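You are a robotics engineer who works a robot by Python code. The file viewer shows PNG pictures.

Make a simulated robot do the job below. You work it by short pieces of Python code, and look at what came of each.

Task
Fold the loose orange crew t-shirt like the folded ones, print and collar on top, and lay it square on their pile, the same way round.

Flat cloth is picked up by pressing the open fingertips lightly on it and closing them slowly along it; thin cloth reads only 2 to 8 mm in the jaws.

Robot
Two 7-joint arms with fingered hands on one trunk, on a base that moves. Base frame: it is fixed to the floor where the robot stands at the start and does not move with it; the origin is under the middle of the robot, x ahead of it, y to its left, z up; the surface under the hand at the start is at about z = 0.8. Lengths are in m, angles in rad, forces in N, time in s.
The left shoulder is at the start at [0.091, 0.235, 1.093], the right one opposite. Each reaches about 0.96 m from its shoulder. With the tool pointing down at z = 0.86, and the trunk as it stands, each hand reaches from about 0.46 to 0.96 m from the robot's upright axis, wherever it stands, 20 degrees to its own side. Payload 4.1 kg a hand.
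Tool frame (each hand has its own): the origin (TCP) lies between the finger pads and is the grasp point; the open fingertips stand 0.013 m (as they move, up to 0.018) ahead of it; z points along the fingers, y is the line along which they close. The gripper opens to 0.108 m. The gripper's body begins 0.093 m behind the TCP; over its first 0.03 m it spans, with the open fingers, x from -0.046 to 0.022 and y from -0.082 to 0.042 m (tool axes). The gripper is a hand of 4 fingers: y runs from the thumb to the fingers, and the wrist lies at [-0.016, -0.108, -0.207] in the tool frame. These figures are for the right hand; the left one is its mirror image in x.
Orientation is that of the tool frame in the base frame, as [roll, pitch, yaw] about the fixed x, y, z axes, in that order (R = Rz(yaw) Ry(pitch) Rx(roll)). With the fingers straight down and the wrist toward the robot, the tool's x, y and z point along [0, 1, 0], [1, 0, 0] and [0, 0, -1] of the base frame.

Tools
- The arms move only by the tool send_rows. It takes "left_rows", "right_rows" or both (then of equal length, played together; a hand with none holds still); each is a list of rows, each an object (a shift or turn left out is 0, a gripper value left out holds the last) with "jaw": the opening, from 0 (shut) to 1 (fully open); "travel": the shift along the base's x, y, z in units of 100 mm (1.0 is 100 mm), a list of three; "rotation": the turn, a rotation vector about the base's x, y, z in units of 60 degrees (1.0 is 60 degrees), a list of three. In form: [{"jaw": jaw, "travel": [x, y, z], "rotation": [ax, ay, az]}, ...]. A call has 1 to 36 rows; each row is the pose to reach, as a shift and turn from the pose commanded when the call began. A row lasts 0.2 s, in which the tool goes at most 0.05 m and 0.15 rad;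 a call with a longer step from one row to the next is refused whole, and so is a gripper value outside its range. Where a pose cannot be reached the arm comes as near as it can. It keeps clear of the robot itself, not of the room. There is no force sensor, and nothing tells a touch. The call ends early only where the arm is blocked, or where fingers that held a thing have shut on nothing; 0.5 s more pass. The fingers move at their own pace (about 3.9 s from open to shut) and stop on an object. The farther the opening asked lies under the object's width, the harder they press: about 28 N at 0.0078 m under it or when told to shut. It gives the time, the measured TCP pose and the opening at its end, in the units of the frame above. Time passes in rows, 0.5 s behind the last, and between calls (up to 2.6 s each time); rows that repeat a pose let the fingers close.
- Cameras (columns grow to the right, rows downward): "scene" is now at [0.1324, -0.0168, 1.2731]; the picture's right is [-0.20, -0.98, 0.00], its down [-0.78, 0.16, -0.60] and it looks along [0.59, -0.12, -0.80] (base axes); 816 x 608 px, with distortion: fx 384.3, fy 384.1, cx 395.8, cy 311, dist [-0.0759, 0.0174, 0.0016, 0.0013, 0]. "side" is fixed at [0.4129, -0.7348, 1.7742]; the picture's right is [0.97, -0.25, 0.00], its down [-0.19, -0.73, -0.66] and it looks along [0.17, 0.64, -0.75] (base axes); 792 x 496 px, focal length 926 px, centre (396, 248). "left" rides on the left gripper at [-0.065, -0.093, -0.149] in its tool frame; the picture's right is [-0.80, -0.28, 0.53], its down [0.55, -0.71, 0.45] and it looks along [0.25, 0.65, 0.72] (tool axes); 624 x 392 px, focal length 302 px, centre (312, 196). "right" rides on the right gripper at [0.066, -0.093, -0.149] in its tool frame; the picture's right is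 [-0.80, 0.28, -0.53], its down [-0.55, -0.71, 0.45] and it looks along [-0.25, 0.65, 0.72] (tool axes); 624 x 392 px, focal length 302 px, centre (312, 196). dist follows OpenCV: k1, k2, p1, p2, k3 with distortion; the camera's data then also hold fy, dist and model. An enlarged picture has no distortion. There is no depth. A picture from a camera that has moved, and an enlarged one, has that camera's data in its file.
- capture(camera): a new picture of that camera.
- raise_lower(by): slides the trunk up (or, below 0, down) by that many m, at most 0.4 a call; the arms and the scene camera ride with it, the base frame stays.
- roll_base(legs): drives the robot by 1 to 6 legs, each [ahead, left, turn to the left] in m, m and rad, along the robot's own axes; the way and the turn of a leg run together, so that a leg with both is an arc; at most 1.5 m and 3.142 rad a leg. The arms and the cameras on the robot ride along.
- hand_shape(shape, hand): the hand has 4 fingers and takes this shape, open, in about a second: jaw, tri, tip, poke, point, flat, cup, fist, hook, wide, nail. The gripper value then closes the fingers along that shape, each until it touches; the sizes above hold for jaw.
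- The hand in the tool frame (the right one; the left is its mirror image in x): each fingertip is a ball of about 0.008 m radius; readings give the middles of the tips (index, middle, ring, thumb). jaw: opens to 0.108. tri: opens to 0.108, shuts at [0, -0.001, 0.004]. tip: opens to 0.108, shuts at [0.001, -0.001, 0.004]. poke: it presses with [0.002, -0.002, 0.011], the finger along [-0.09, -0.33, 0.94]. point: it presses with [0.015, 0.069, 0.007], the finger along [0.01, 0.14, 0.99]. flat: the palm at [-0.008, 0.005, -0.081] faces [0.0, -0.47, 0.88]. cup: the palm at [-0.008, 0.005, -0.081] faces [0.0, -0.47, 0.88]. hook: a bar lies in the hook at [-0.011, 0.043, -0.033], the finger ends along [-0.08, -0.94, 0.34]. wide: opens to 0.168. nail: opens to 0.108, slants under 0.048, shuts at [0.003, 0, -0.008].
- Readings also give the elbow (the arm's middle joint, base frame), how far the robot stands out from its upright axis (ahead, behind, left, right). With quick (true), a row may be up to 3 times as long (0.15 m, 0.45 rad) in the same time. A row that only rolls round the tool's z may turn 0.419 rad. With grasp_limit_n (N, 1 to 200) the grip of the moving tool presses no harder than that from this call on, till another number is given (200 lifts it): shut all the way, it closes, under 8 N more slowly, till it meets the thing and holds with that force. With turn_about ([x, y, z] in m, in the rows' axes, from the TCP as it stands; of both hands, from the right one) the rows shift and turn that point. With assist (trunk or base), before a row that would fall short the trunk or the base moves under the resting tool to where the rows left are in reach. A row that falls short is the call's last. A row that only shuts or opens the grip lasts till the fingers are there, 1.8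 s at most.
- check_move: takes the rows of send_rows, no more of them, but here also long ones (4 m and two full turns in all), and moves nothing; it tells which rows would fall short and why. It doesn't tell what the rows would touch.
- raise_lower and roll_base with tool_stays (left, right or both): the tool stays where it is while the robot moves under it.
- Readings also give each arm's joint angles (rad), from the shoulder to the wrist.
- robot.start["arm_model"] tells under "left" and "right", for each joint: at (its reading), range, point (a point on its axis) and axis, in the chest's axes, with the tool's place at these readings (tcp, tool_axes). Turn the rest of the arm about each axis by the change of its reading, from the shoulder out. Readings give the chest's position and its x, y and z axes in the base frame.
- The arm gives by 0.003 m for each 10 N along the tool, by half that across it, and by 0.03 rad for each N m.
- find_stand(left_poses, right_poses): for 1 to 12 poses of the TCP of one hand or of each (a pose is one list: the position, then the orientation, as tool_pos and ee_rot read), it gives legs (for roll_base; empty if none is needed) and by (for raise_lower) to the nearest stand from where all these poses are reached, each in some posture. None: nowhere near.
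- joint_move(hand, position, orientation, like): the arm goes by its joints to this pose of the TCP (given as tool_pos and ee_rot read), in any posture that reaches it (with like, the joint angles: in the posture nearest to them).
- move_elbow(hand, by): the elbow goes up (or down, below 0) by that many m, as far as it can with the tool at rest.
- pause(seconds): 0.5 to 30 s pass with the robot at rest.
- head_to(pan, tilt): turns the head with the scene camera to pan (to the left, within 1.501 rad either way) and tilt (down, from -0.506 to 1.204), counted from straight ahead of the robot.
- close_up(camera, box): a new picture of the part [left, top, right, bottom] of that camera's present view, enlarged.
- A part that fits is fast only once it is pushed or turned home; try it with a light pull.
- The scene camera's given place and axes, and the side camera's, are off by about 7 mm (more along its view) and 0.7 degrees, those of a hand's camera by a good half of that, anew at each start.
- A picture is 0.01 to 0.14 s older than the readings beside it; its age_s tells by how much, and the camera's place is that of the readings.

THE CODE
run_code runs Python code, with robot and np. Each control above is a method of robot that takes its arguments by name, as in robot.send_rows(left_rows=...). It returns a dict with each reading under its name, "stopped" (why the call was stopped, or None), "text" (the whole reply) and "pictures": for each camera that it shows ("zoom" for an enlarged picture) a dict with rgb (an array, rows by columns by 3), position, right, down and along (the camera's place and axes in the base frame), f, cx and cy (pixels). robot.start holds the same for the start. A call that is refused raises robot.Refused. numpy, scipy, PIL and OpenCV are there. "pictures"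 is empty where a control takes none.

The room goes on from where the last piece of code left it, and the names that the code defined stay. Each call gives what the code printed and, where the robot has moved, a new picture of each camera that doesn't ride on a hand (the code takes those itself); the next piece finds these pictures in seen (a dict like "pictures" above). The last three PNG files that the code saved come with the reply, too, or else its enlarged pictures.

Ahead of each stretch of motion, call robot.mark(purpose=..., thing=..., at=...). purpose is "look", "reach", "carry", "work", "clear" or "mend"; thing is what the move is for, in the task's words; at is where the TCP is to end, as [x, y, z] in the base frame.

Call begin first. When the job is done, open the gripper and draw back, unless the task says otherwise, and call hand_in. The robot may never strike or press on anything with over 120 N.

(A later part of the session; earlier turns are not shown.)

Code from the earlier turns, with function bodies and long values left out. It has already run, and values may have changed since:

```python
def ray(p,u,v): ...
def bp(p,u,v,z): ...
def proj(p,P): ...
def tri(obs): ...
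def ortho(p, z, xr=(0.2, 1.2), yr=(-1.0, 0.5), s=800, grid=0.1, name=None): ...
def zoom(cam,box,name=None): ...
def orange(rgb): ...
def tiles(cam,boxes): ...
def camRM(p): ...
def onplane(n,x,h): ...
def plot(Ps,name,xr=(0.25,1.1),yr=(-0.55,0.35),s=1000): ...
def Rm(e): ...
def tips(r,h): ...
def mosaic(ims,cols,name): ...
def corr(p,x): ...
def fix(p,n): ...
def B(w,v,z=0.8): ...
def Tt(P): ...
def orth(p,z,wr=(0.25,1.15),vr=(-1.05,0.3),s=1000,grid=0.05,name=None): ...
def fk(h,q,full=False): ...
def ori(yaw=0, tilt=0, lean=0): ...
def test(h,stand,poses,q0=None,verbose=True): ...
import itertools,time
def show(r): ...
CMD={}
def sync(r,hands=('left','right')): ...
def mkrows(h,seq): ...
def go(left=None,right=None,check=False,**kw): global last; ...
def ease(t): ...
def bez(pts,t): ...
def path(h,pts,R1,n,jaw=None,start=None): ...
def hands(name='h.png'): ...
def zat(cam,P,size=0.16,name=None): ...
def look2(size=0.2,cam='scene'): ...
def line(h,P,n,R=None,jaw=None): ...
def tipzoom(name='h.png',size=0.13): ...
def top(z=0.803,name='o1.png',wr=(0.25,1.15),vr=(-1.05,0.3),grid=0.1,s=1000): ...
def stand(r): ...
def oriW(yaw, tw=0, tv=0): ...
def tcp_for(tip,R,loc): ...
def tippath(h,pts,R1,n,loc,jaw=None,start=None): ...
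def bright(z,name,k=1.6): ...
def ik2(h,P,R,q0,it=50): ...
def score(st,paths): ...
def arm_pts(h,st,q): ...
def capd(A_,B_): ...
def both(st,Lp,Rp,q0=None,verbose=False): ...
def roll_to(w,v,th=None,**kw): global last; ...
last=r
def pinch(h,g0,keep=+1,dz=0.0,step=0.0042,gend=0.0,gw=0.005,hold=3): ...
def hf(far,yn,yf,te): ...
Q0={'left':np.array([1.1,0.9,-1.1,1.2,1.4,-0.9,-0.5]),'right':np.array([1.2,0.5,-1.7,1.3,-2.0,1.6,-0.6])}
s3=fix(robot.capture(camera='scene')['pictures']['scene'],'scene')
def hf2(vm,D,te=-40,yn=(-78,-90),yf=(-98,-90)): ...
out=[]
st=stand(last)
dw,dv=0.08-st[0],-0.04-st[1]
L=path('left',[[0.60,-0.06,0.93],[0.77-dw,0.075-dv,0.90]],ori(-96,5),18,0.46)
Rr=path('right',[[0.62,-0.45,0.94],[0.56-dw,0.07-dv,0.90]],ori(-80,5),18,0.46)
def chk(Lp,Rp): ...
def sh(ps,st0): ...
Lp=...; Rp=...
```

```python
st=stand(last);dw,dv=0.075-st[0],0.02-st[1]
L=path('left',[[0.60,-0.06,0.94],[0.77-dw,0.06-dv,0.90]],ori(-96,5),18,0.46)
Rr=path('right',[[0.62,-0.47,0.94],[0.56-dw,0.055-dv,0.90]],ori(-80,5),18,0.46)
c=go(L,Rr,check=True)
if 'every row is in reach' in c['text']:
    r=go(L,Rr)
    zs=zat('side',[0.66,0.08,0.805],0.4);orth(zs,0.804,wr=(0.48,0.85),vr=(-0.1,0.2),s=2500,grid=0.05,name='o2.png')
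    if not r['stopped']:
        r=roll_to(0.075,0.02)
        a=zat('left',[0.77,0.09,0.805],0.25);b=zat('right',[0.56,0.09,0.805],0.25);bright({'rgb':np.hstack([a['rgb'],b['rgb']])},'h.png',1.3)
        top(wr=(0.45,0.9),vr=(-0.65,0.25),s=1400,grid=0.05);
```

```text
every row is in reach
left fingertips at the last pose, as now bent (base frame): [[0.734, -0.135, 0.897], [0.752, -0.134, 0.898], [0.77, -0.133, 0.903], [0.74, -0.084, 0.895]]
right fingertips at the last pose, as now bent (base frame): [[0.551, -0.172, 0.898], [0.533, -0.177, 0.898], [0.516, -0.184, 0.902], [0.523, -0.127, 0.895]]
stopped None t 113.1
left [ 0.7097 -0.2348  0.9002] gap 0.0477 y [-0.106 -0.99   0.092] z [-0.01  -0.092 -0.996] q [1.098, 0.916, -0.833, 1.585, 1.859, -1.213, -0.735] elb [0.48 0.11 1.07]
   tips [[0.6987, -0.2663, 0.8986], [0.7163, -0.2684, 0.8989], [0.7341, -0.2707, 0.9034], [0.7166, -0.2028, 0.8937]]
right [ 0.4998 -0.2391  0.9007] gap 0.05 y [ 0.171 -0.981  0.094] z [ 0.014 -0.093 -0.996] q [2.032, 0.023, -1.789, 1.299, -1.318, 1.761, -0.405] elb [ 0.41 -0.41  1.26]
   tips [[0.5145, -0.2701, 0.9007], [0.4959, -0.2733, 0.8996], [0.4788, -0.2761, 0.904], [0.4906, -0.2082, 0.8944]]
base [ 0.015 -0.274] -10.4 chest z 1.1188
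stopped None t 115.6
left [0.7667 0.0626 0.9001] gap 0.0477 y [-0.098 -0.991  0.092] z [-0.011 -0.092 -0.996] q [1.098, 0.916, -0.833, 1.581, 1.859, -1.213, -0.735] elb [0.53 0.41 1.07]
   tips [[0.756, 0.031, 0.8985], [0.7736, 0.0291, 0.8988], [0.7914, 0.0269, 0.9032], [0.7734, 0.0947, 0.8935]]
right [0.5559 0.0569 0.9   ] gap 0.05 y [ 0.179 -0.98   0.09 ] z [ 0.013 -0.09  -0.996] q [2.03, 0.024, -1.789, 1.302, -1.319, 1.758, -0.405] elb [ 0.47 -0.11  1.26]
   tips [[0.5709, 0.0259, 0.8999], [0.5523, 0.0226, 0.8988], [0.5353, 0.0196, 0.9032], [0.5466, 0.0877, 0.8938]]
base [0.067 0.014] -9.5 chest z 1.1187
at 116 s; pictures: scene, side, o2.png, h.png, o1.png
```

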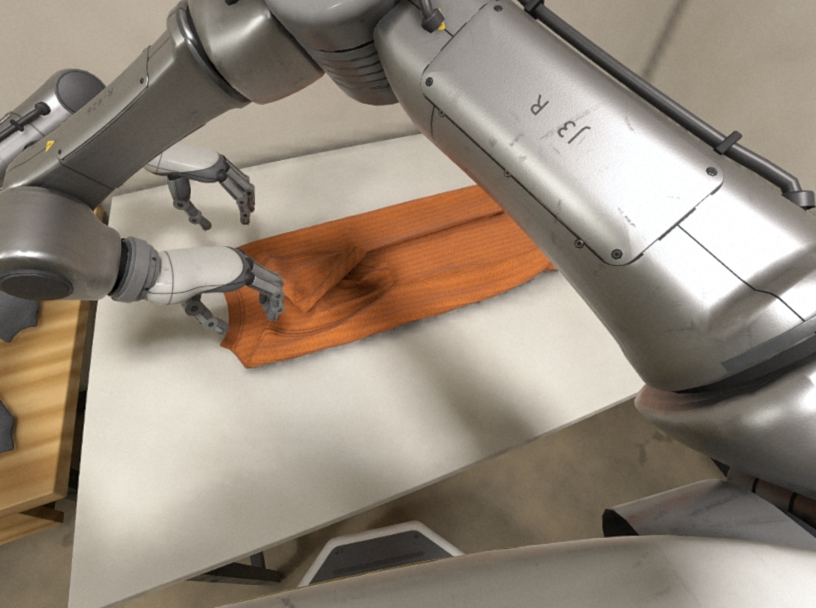

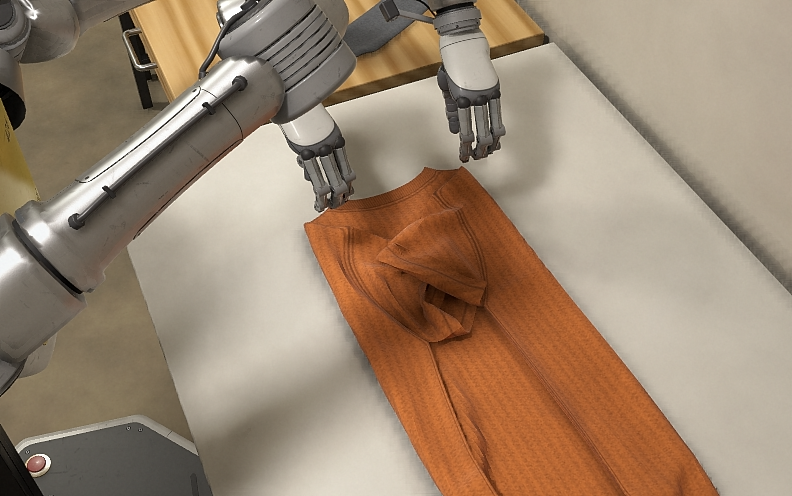

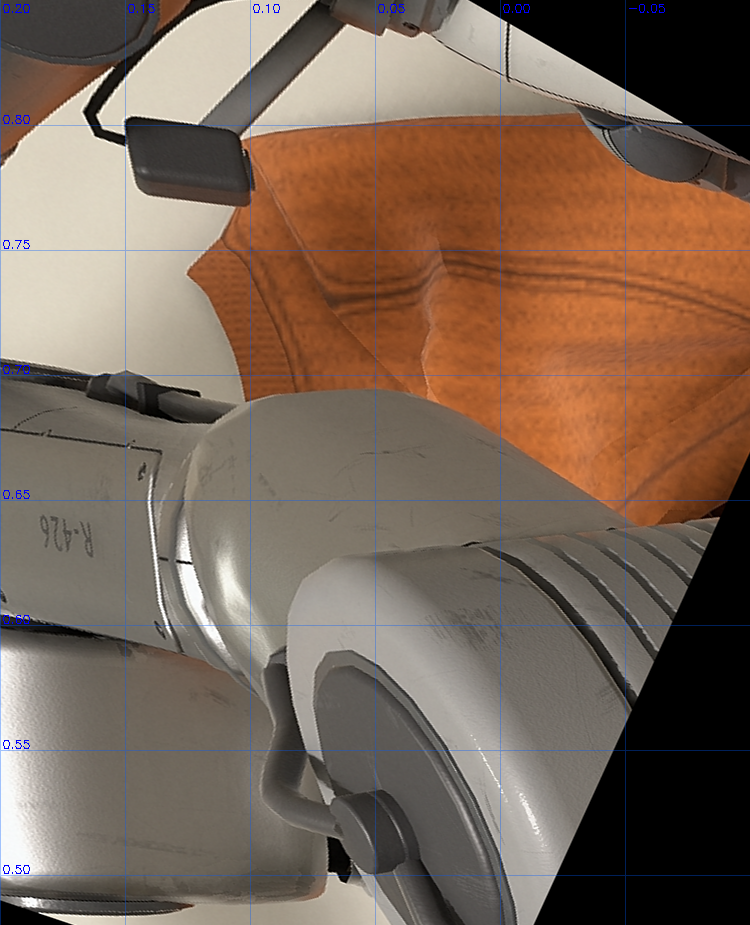

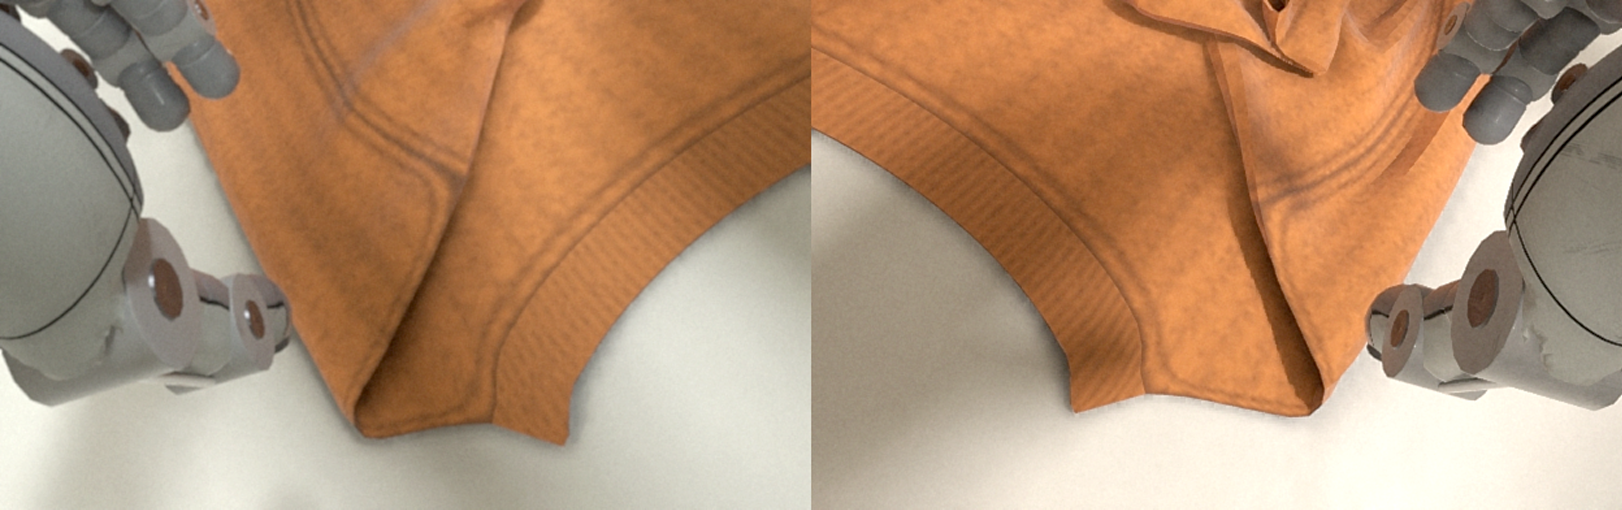

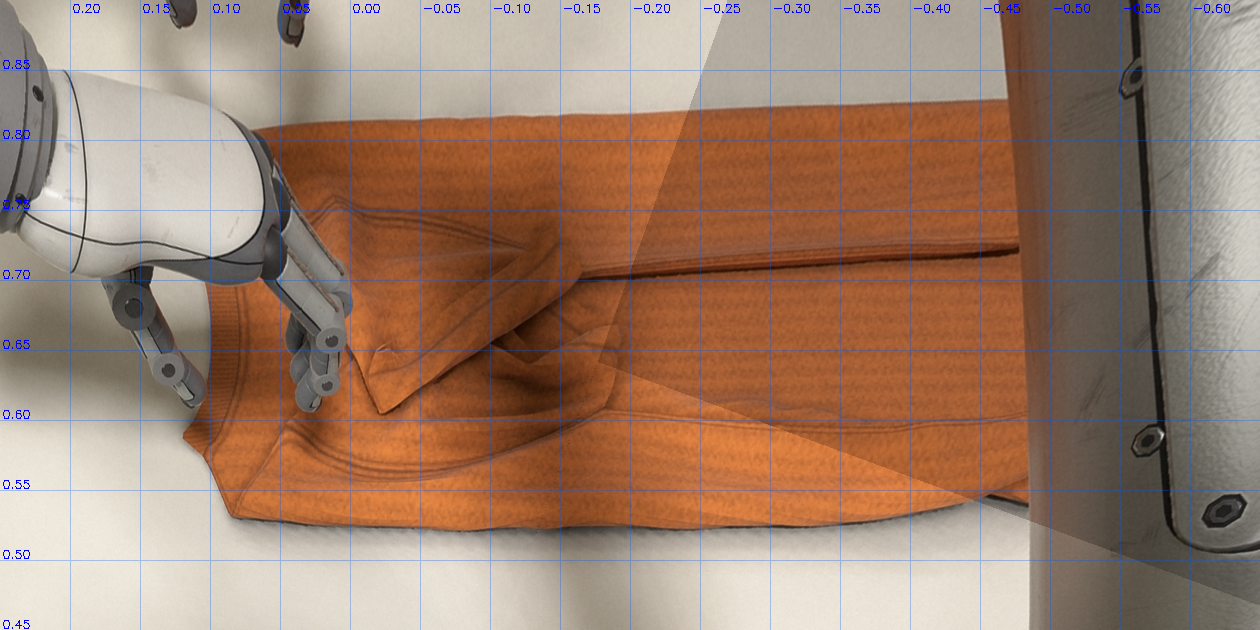

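```python
for nm,p,(u,v) in [('L corner',a,(366,436)),('L junction',a,(494,423)),('L tip',a,(567,444)),('L flap tip',a,(465,178)),('R corner',b,(1312-811,414)),('R junction',b,(1145-811,393)),('R tip',b,(1074-811,412)),('R flap tip',b,(1262-811,205))]:
    print(nm,[np.round(Tt(bp(p,u/1.3,v/1.3,z)),3).tolist() for z in(0.803,0.815)])
zs=zat('side',[0.66,0.08,0.805],0.4);orth(zs,0.804,wr=(0.48,0.85),vr=(-0.1,0.2),s=2500,grid=0.05,name='o2.png');
print(last['left_fingertips'],last['right_fingertips'])
```

```text
L corner [[0.792, 0.099, 0.803], [0.787, 0.103, 0.815]]
L junction [[0.755, 0.114, 0.803], [0.753, 0.117, 0.815]]
L tip [[0.741, 0.127, 0.803], [0.74, 0.129, 0.815]]
L flap tip [[0.72, 0.048, 0.803], [0.72, 0.054, 0.815]]
R corner [[0.526, 0.081, 0.803], [0.53, 0.086, 0.815]]
R junction [[0.574, 0.105, 0.803], [0.576, 0.109, 0.815]]
R tip [[0.587, 0.12, 0.803], [0.588, 0.122, 0.815]]
R flap tip [[0.581, 0.035, 0.803], [0.582, 0.042, 0.815]]
[[-0.0076, 0.0322, 0.0046], [0.0102, 0.0324, 0.0043], [0.0281, 0.0332, -0.0001], [0.0035, -0.0331, 0.0035]] [[0.0092, 0.033, 0.0031], [-0.0097, 0.0328, 0.0042], [-0.027, 0.0331, -0.0001], [-0.0037, -0.0324, 0.0033]]
at 116 s; pictures: o2.png
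```

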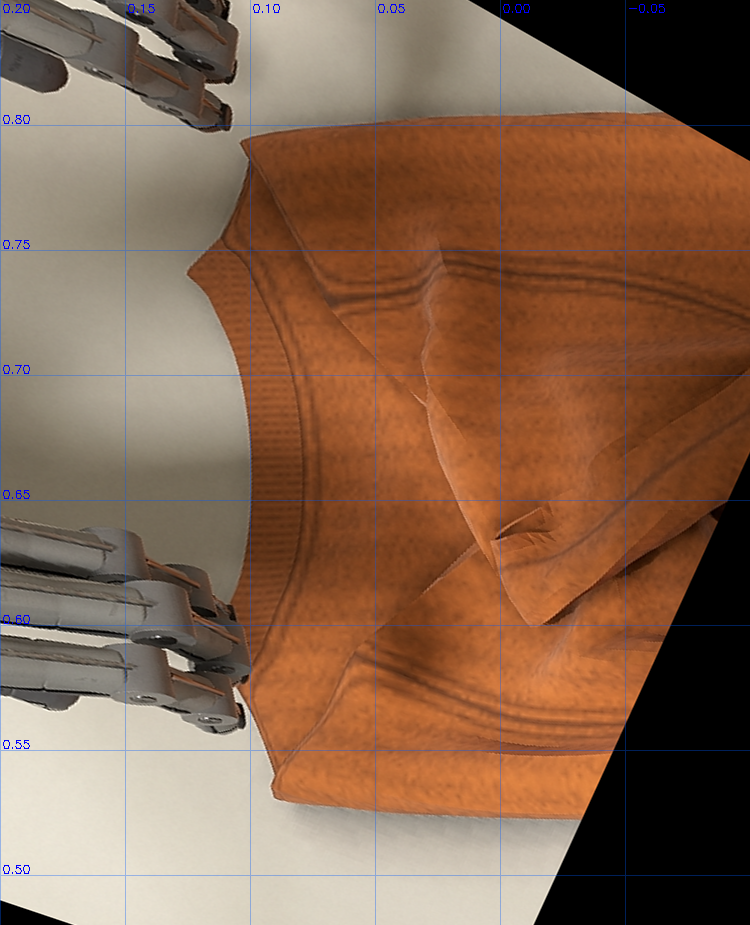

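```python
thL=np.array(last['left_fingertips'][3]);thR=np.array(last['right_fingertips'][3])
RL=ori(-98,4.5);RR=ori(-78,4.5)
PL=tcp_for([0.773,0.1155,0.8075],RL,thL);PR=tcp_for([0.550,0.1065,0.8070],RR,thR);print(PL,PR)
L=path('left',[PL+[0,0,0.06],PL+[0,0,0.03],PL],RL,9);Rr=path('right',[PR+[0,0,0.06],PR+[0,0,0.03],PR],RR,9)
c=go(L,Rr,check=True)
def hz(PL,PR,size=0.16):
    a=zat('left',PL,size);b=zat('right',PR,size);bright({'rgb':np.hstack([a['rgb'],b['rgb']])},'h.png',1.3);return a,b
if 'every row is in reach' in c['text']:
    r=go(L,Rr);print(r['left_fingertips'],r['right_fingertips'])
    a,b=hz(PL,PR);zat('scene',PR,0.2,'s.png')
```

```text
[0.76497985 0.08358221 0.81358621] [0.56028089 0.07592824 0.8128319 ]
every row is in reach
left fingertips at the last pose, as now bent (base frame): [[0.732, 0.18, 0.811], [0.749, 0.181, 0.812], [0.768, 0.181, 0.816], [0.741, 0.245, 0.808]]
right fingertips at the last pose, as now bent (base frame): [[0.56, 0.143, 0.811], [0.543, 0.136, 0.811], [0.525, 0.129, 0.815], [0.524, 0.199, 0.807]]
stopped None t 117.9
left [0.765  0.0829 0.8159] gap 0.0481 y [-0.134 -0.988  0.079] z [-0.011 -0.078 -0.997] q [0.993, 0.885, -0.862, 1.52, 1.827, -1.178, -0.888] elb [0.52 0.41 1.03]
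   tips [[0.7531, 0.0518, 0.8138], [0.7707, 0.0492, 0.8142], [0.7884, 0.0463, 0.8186], [0.7728, 0.1148, 0.8098]]
right [0.5596 0.0755 0.8154] gap 0.0502 y [ 0.201 -0.977  0.077] z [ 0.013 -0.075 -0.997] q [1.792, -0.08, -1.712, 1.176, -1.562, 1.813, -0.396] elb [ 0.48 -0.1   1.16]
   tips [[0.5753, 0.0449, 0.8148], [0.5567, 0.0412, 0.8137], [0.5398, 0.0378, 0.8181], [0.5495, 0.1062, 0.8096]]
base [0.067 0.013] -9.5 chest z 1.1165
[[-0.0076, 0.0322, 0.0046], [0.0102, 0.0324, 0.0043], [0.0281, 0.0332, -0.0001], [0.0035, -0.0331, 0.0035]] [[0.0092, 0.033, 0.0031], [-0.0097, 0.0328, 0.0042], [-0.027, 0.0331, -0.0001], [-0.0037, -0.0324, 0.0033]]
at 118 s; pictures: scene, side, h.png, s.png
```

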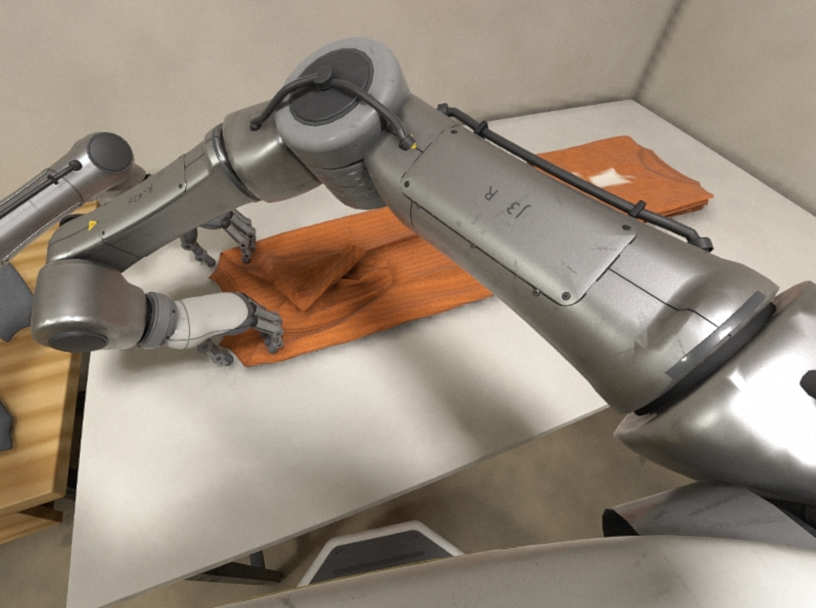

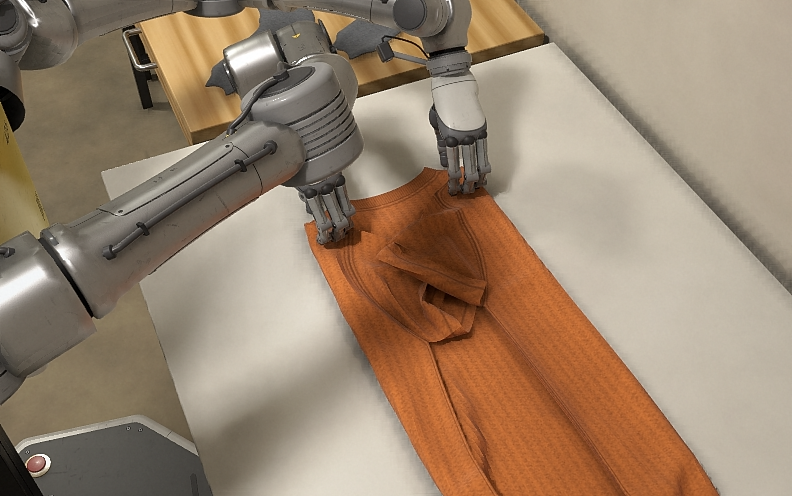

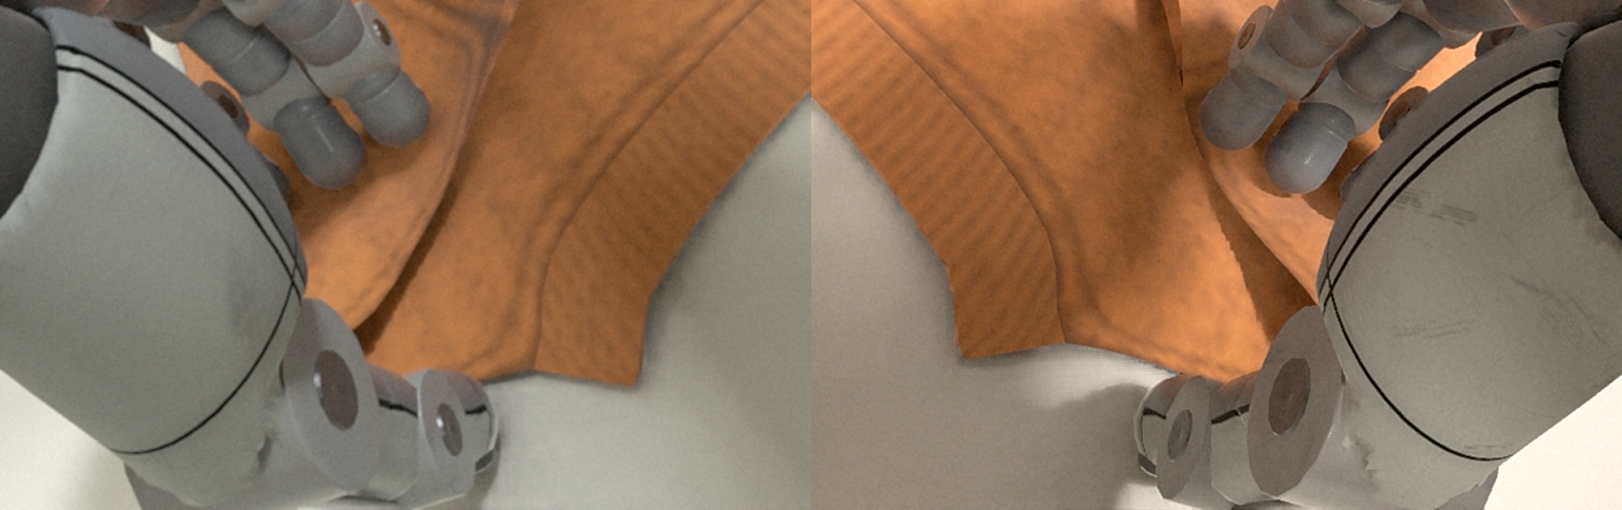

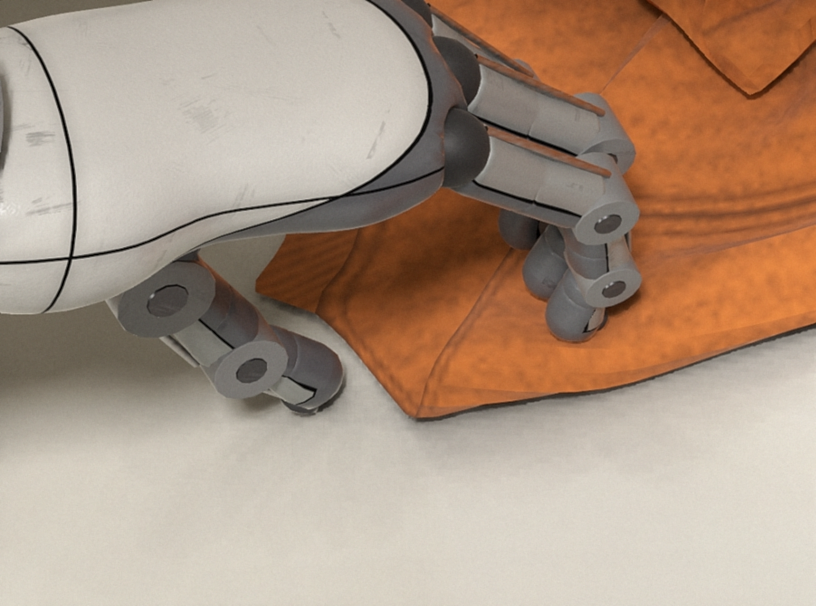

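```python
def pinch2(h,g0,yaw,t0,t1,keep,dz,step=0.0042,gw=0.006,hold=3):
    P,R=CMD[h];y=ori(yaw)[:,1];out=[(P+[0,0,dz],R,None)]
    n=int(np.ceil((g0-0.012)/step));gs=list(np.linspace(g0,0.012,n+1)[1:])+[0.0]*hold;gp=g0
    for k,g in enumerate(gs):
        gp=max(g,gp-0.0052,gw);s=(g0-gp)/(g0-gw)
        out.append((P+keep*y*(g0-gp)/2+[0,0,dz],ori(yaw,t0+(t1-t0)*s),g/0.108))
    return out
r=go(pinch2('left',0.0485,-98,4.5,8,+1,-0.0018),pinch2('right',0.0498,-78,4.5,8,+1,-0.0018),grasp_limit_n=10)
print(r['left_fingertips'],r['right_fingertips'])
a,b=hz(CMD['left'][0],CMD['right'][0]);c=zat('scene',CMD['right'][0],0.2);d=zat('side',[0.66,0.06,0.81],0.42);mosaic([c['rgb'],d['rgb']],2,'s.png')
```

```text
stopped None t 120.9
left [0.7613 0.062  0.8143] gap 0.0127 y [-0.133 -0.982  0.137] z [-0.018 -0.136 -0.991] q [0.976, 0.855, -0.841, 1.517, 1.843, -1.15, -0.895] elb [0.52 0.4  1.02]
   tips [[0.7521, 0.0523, 0.8125], [0.77, 0.0467, 0.8136], [0.7878, 0.0486, 0.8155], [0.7617, 0.0699, 0.8122]]
right [0.5646 0.0532 0.813 ] gap 0.0141 y [ 0.205 -0.969  0.139] z [ 0.026 -0.137 -0.99 ] q [1.794, -0.07, -1.751, 1.192, -1.576, 1.834, -0.403] elb [ 0.48 -0.11  1.16]
   tips [[0.5746, 0.0432, 0.8132], [0.5578, 0.0387, 0.8116], [0.5398, 0.0367, 0.8148], [0.5648, 0.0583, 0.8126]]
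base [0.067 0.013] -9.5 chest z 1.1166
[[-0.0079, 0.0105, 0.0033], [0.0106, 0.0138, 0.0026], [0.028, 0.0098, 0.0001], [-0.0007, -0.0081, 0.001]] [[0.0077, 0.0118, 0.0014], [-0.0097, 0.0125, 0.0032], [-0.0277, 0.0112, -0.0002], [0.0012, -0.0049, -0.0003]]
at 121 s; pictures: scene, side, h.png, s.png
```

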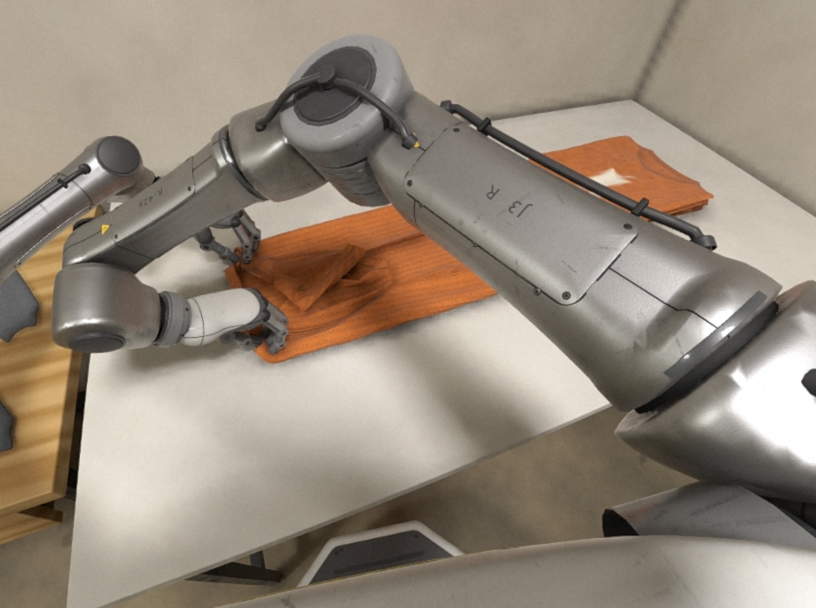

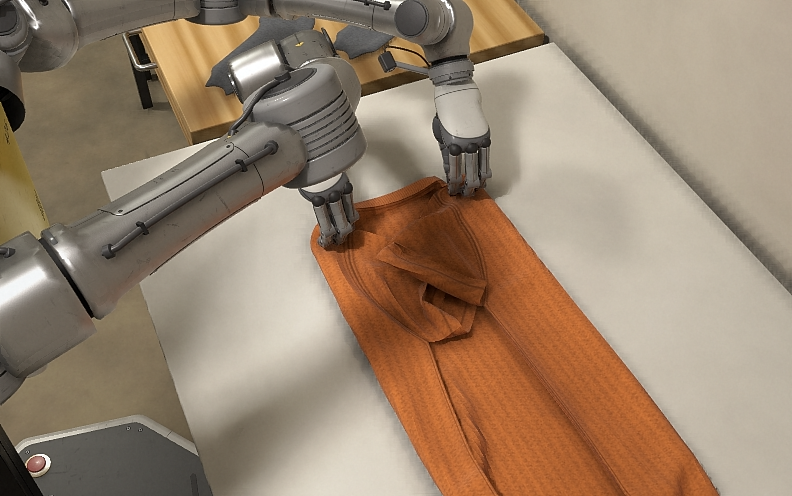

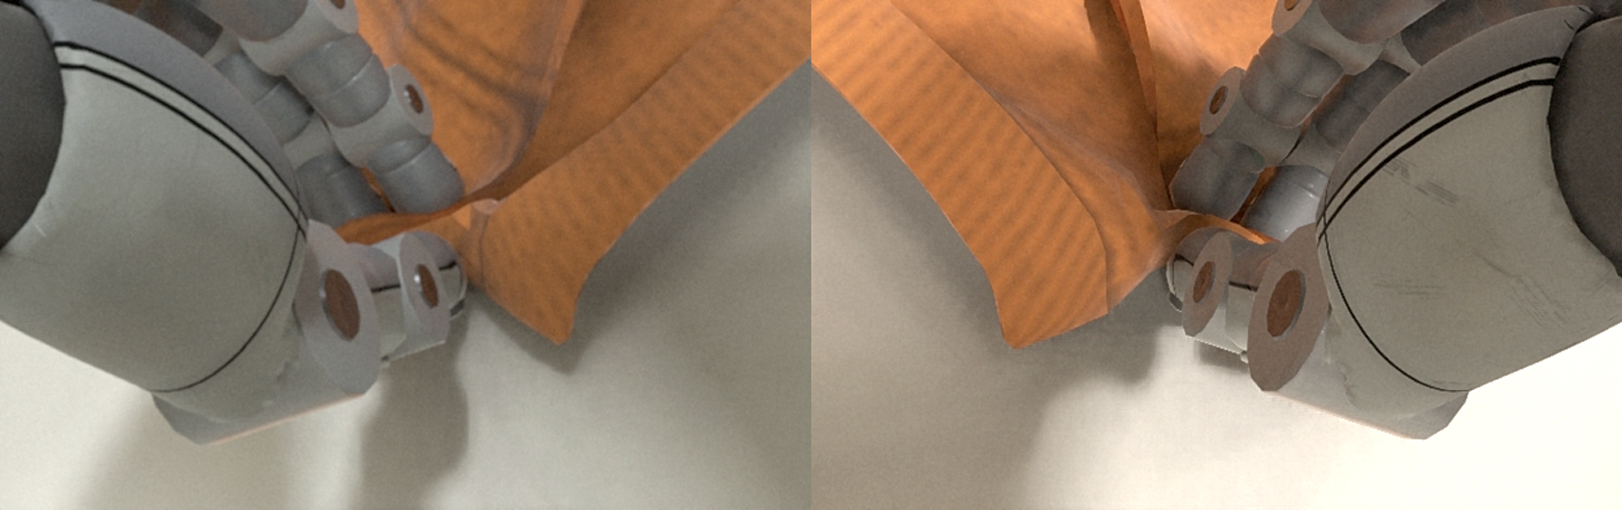

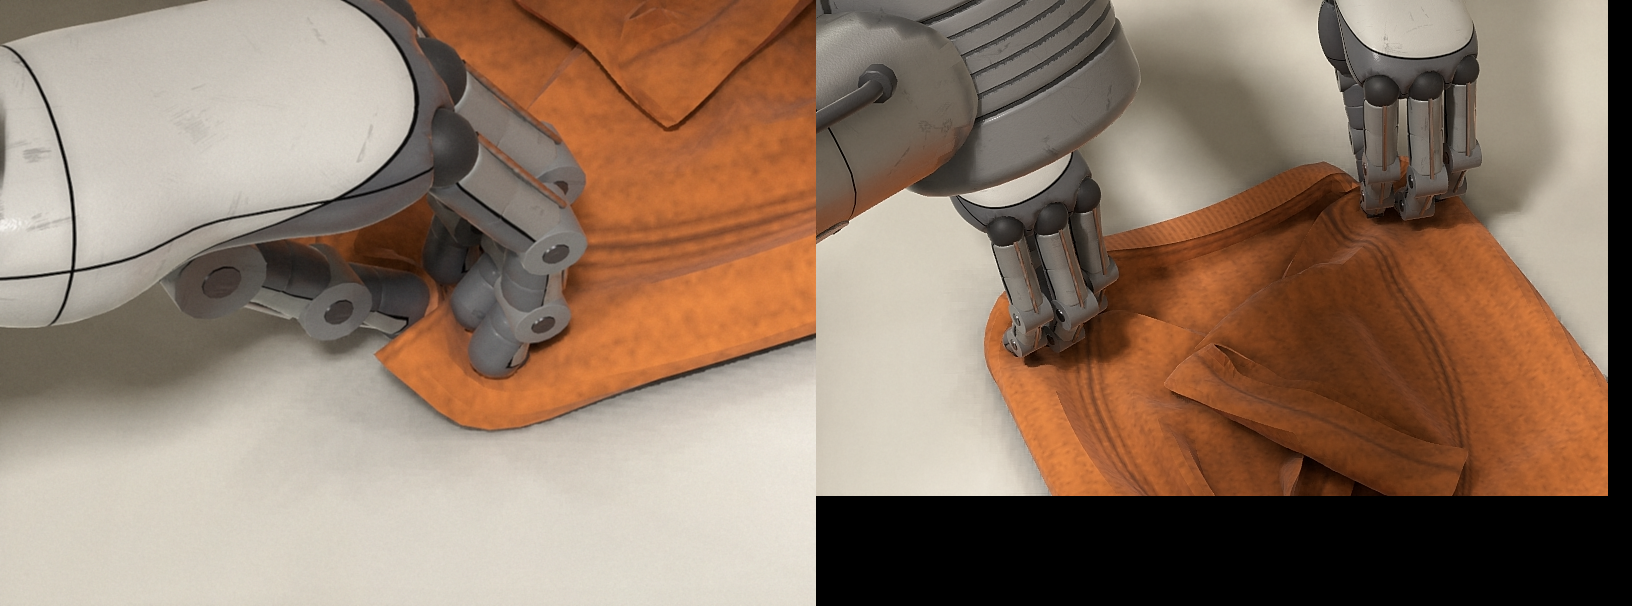

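```python
robot.mark(purpose='work',thing='collar half of the loose orange t-shirt (fold over to the hem)',at=B(0.775,-0.515,0.855).tolist())
L=path('left',[[0.762,0.04,0.87],[0.764,-0.04,0.955],[0.766,-0.112,1.005]],ori(-94,-15),14)
Rr=path('right',[[0.564,0.032,0.87],[0.565,-0.048,0.955],[0.567,-0.118,1.005]],ori(-84,-15),14)
c=go(L,Rr,check=True)
if 'every row is in reach' in c['text']:
    r=go(L,Rr);print(r['left_fingertips'],r['right_fingertips'])
    a,b=hz(CMD['left'][0],CMD['right'][0],0.25);c=zat('scene',[0.66,-0.12,0.9],0.6);d=zat('side',[0.66,-0.12,0.9],0.6);mosaic([c['rgb'],d['rgb']],2,'s.png')
```

```text
every row is in reach
left fingertips at the last pose, as now bent (base frame): [[0.767, 0.01, 1.0], [0.785, 0.008, 0.999], [0.803, 0.014, 1.002], [0.772, 0.027, 1.006]]
right fingertips at the last pose, as now bent (base frame): [[0.59, -0.027, 1.0], [0.572, -0.033, 0.999], [0.555, -0.038, 1.002], [0.58, -0.015, 1.006]]
stopped None t 124.9
left [ 0.7661 -0.1126  1.0056] gap 0.0023 y [-0.072 -0.963 -0.261] z [ 0.022  0.26  -0.965] q [1.564, 0.511, -1.04, 1.26, 1.696, -1.457, -0.407] elb [0.58 0.21 1.17]
   tips [[0.7572, -0.1201, 0.9991], [0.7761, -0.121, 0.9998], [0.7932, -0.1182, 1.0046], [0.7658, -0.1053, 1.0058]]
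right [ 0.5672 -0.1189  1.0057] gap 0.0068 y [ 0.1   -0.961 -0.257] z [-0.029  0.255 -0.966] q [1.901, 0.737, -1.552, 1.737, -1.37, 1.719, -0.522] elb [ 0.44 -0.38  1.3 ]
   tips [[0.5757, -0.1267, 0.9996], [0.5575, -0.1273, 1.0007], [0.5393, -0.1281, 1.0046], [0.5688, -0.1137, 1.007]]
base [0.067 0.013] -9.5 chest z 1.119
[[-0.0084, 0.0096, 0.0041], [0.0106, 0.0089, 0.0036], [0.0274, 0.0037, 0.0001], [-0.0009, -0.007, 0.0017]] [[0.0076, 0.0099, 0.0037], [-0.0105, 0.0084, 0.003], [-0.0287, 0.0063, -0.0005], [0.0021, -0.0052, 0.0]]
at 126 s; pictures: scene, side, h.png, s.png
```

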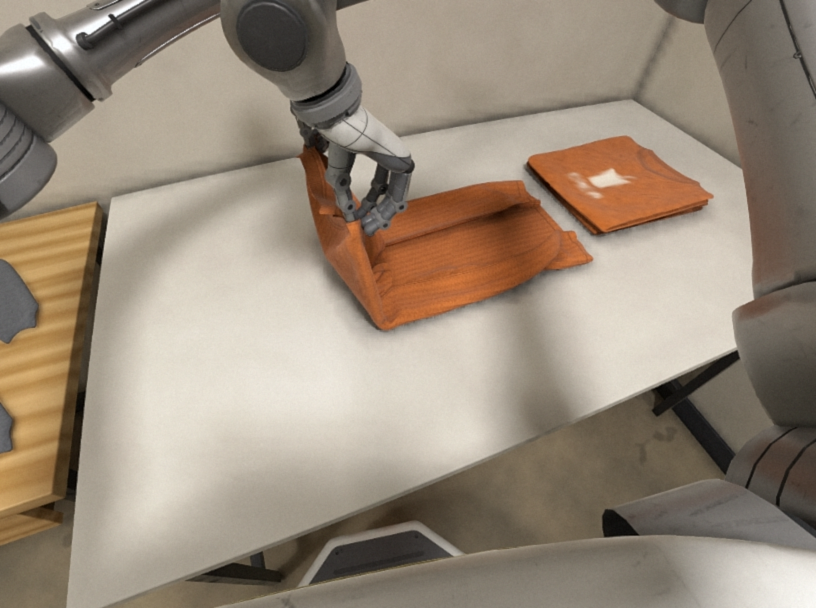

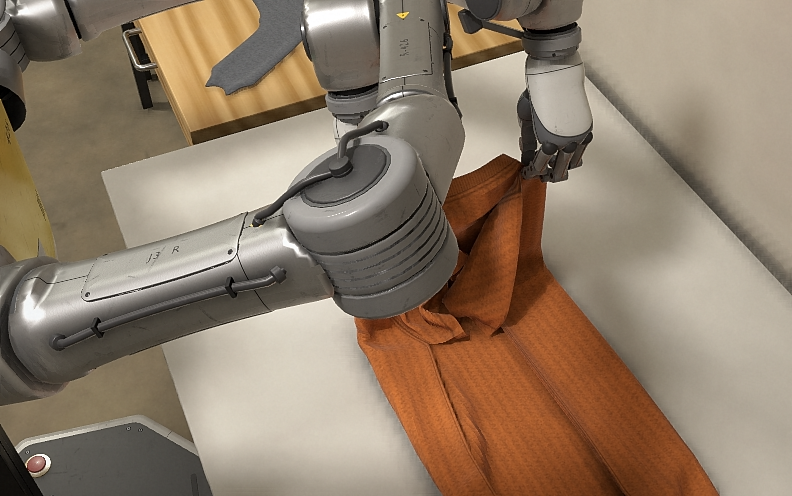

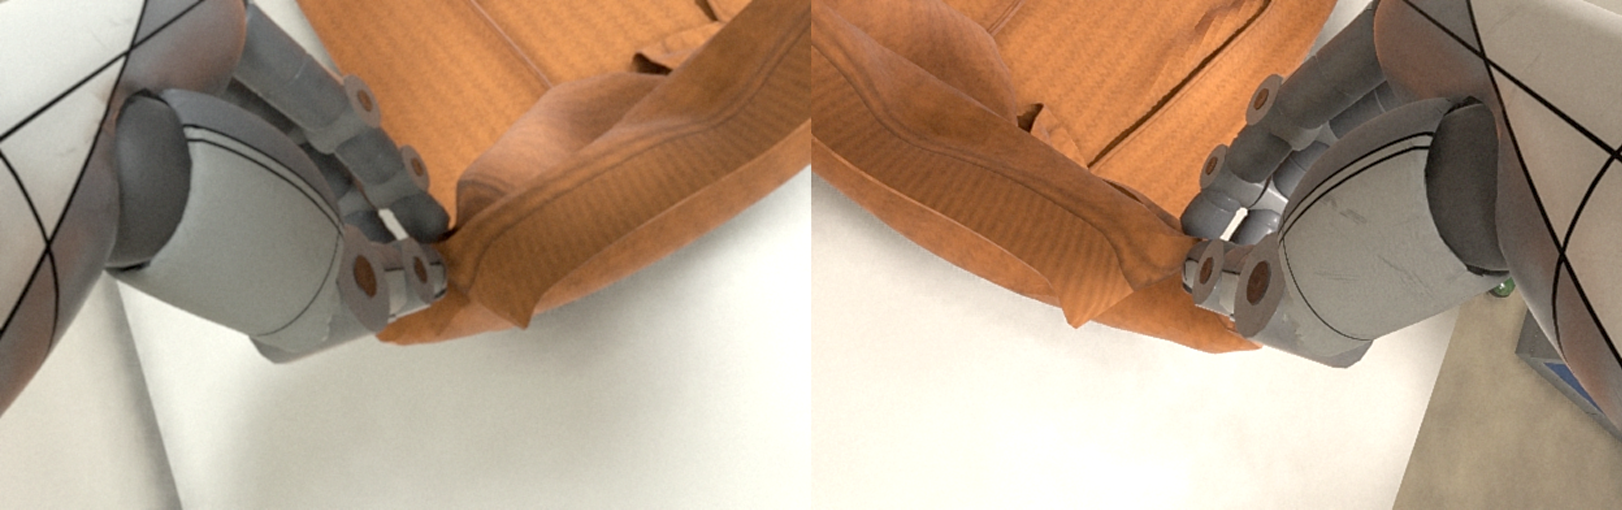

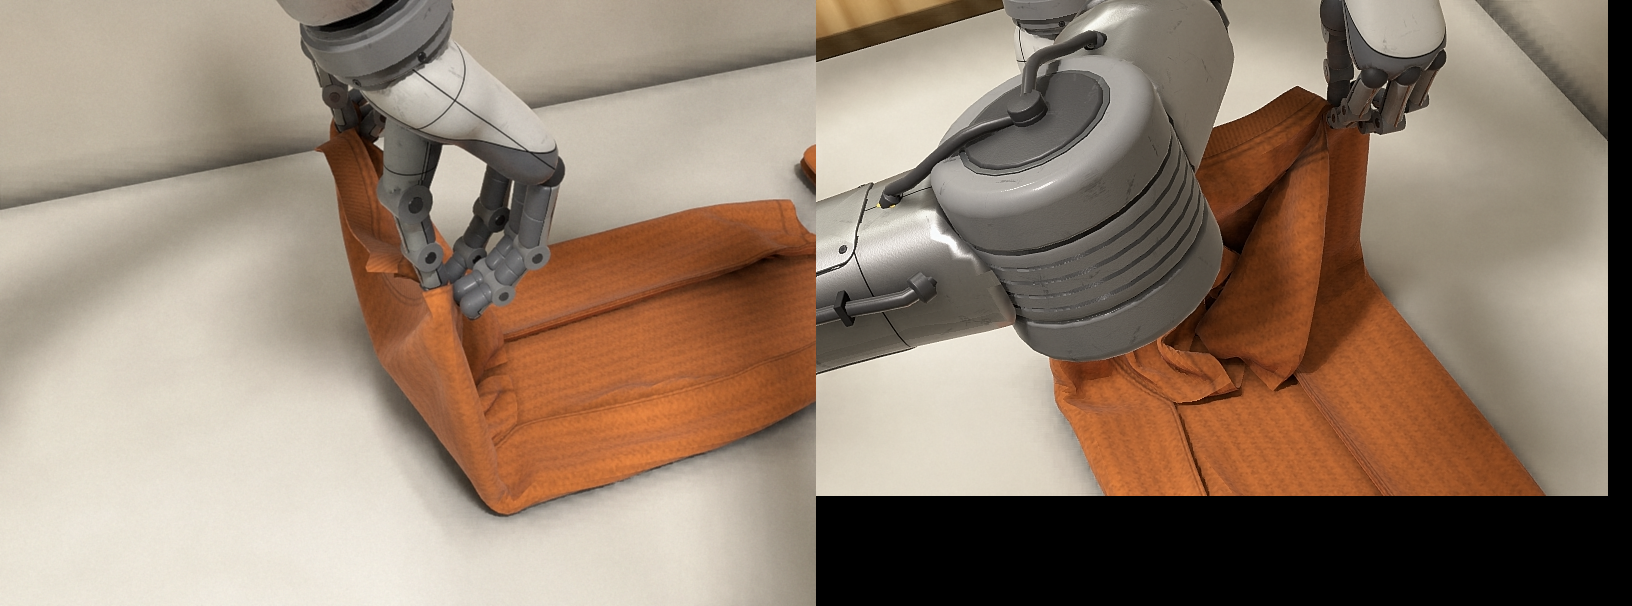

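```python
r=roll_to(0.075,-0.215)
if not r['stopped']:
    r=roll_to(0.078,-0.385,tool_stays='both')
print(r['left_fingertips'],r['right_fingertips'])
a,b=hz(CMD['left'][0]+[0,0,-0.03],CMD['right'][0]+[0,0,-0.03],0.35);c=zat('scene',[0.66,-0.35,0.88],0.6);d=zat('side',[0.66,-0.25,0.88],0.6);mosaic([c['rgb'],d['rgb']],2,'s.png')
top(wr=(0.45,0.95),vr=(-1.0,-0.05),s=1300,grid=0.05);
```

```text
stopped None t 127.9
left [ 0.7725 -0.3403  1.0052] gap 0.0023 y [-0.07  -0.963 -0.261] z [ 0.022  0.26  -0.965] q [1.564, 0.511, -1.04, 1.26, 1.696, -1.457, -0.407] elb [ 0.59 -0.02  1.17]
   tips [[0.7636, -0.3479, 0.9987], [0.7826, -0.3488, 0.9994], [0.7996, -0.3459, 1.0042], [0.7722, -0.3331, 1.0054]]
right [ 0.574  -0.3464  1.0049] gap 0.0068 y [ 0.102 -0.96  -0.261] z [-0.025  0.259 -0.965] q [1.899, 0.737, -1.552, 1.74, -1.372, 1.714, -0.52] elb [ 0.45 -0.61  1.3 ]
   tips [[0.5825, -0.3541, 0.9988], [0.5643, -0.3547, 0.9998], [0.5461, -0.3555, 1.0037], [0.5756, -0.3411, 1.0063]]
base [ 0.075 -0.212] -9.7 chest z 1.1189
stopped None t 132.7
left [ 0.7718 -0.3375  1.0053] gap 0.0023 y [-0.065 -0.964 -0.259] z [ 0.02   0.258 -0.966] q [1.41, 0.89, -0.962, 1.573, 1.784, -1.503, -0.483] elb [ 0.56 -0.04  1.16]
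   tips [[0.7629, -0.3451, 0.9988], [0.7819, -0.3459, 0.9995], [0.7989, -0.3429, 1.0043], [0.7714, -0.3302, 1.0055]]
right [ 0.573  -0.3446  1.0049] gap 0.0068 y [ 0.106 -0.96  -0.259] z [-0.026  0.257 -0.966] q [1.981, 0.314, -1.499, 1.417, -1.292, 1.756, -0.401] elb [ 0.49 -0.62  1.29]
   tips [[0.5815, -0.3523, 0.9988], [0.5634, -0.353, 0.9998], [0.5451, -0.3539, 1.0037], [0.5745, -0.3393, 1.0062]]
base [ 0.075 -0.387] -9.5 chest z 1.1171
[[-0.0084, 0.0096, 0.0041], [0.0106, 0.0089, 0.0036], [0.0274, 0.0037, 0.0001], [-0.0009, -0.007, 0.0017]] [[0.0076, 0.0099, 0.0037], [-0.0105, 0.0084, 0.003], [-0.0287, 0.0063, -0.0005], [0.0021, -0.0052, 0.0]]
at 133 s; pictures: scene, side, h.png, s.png, o1.png
```

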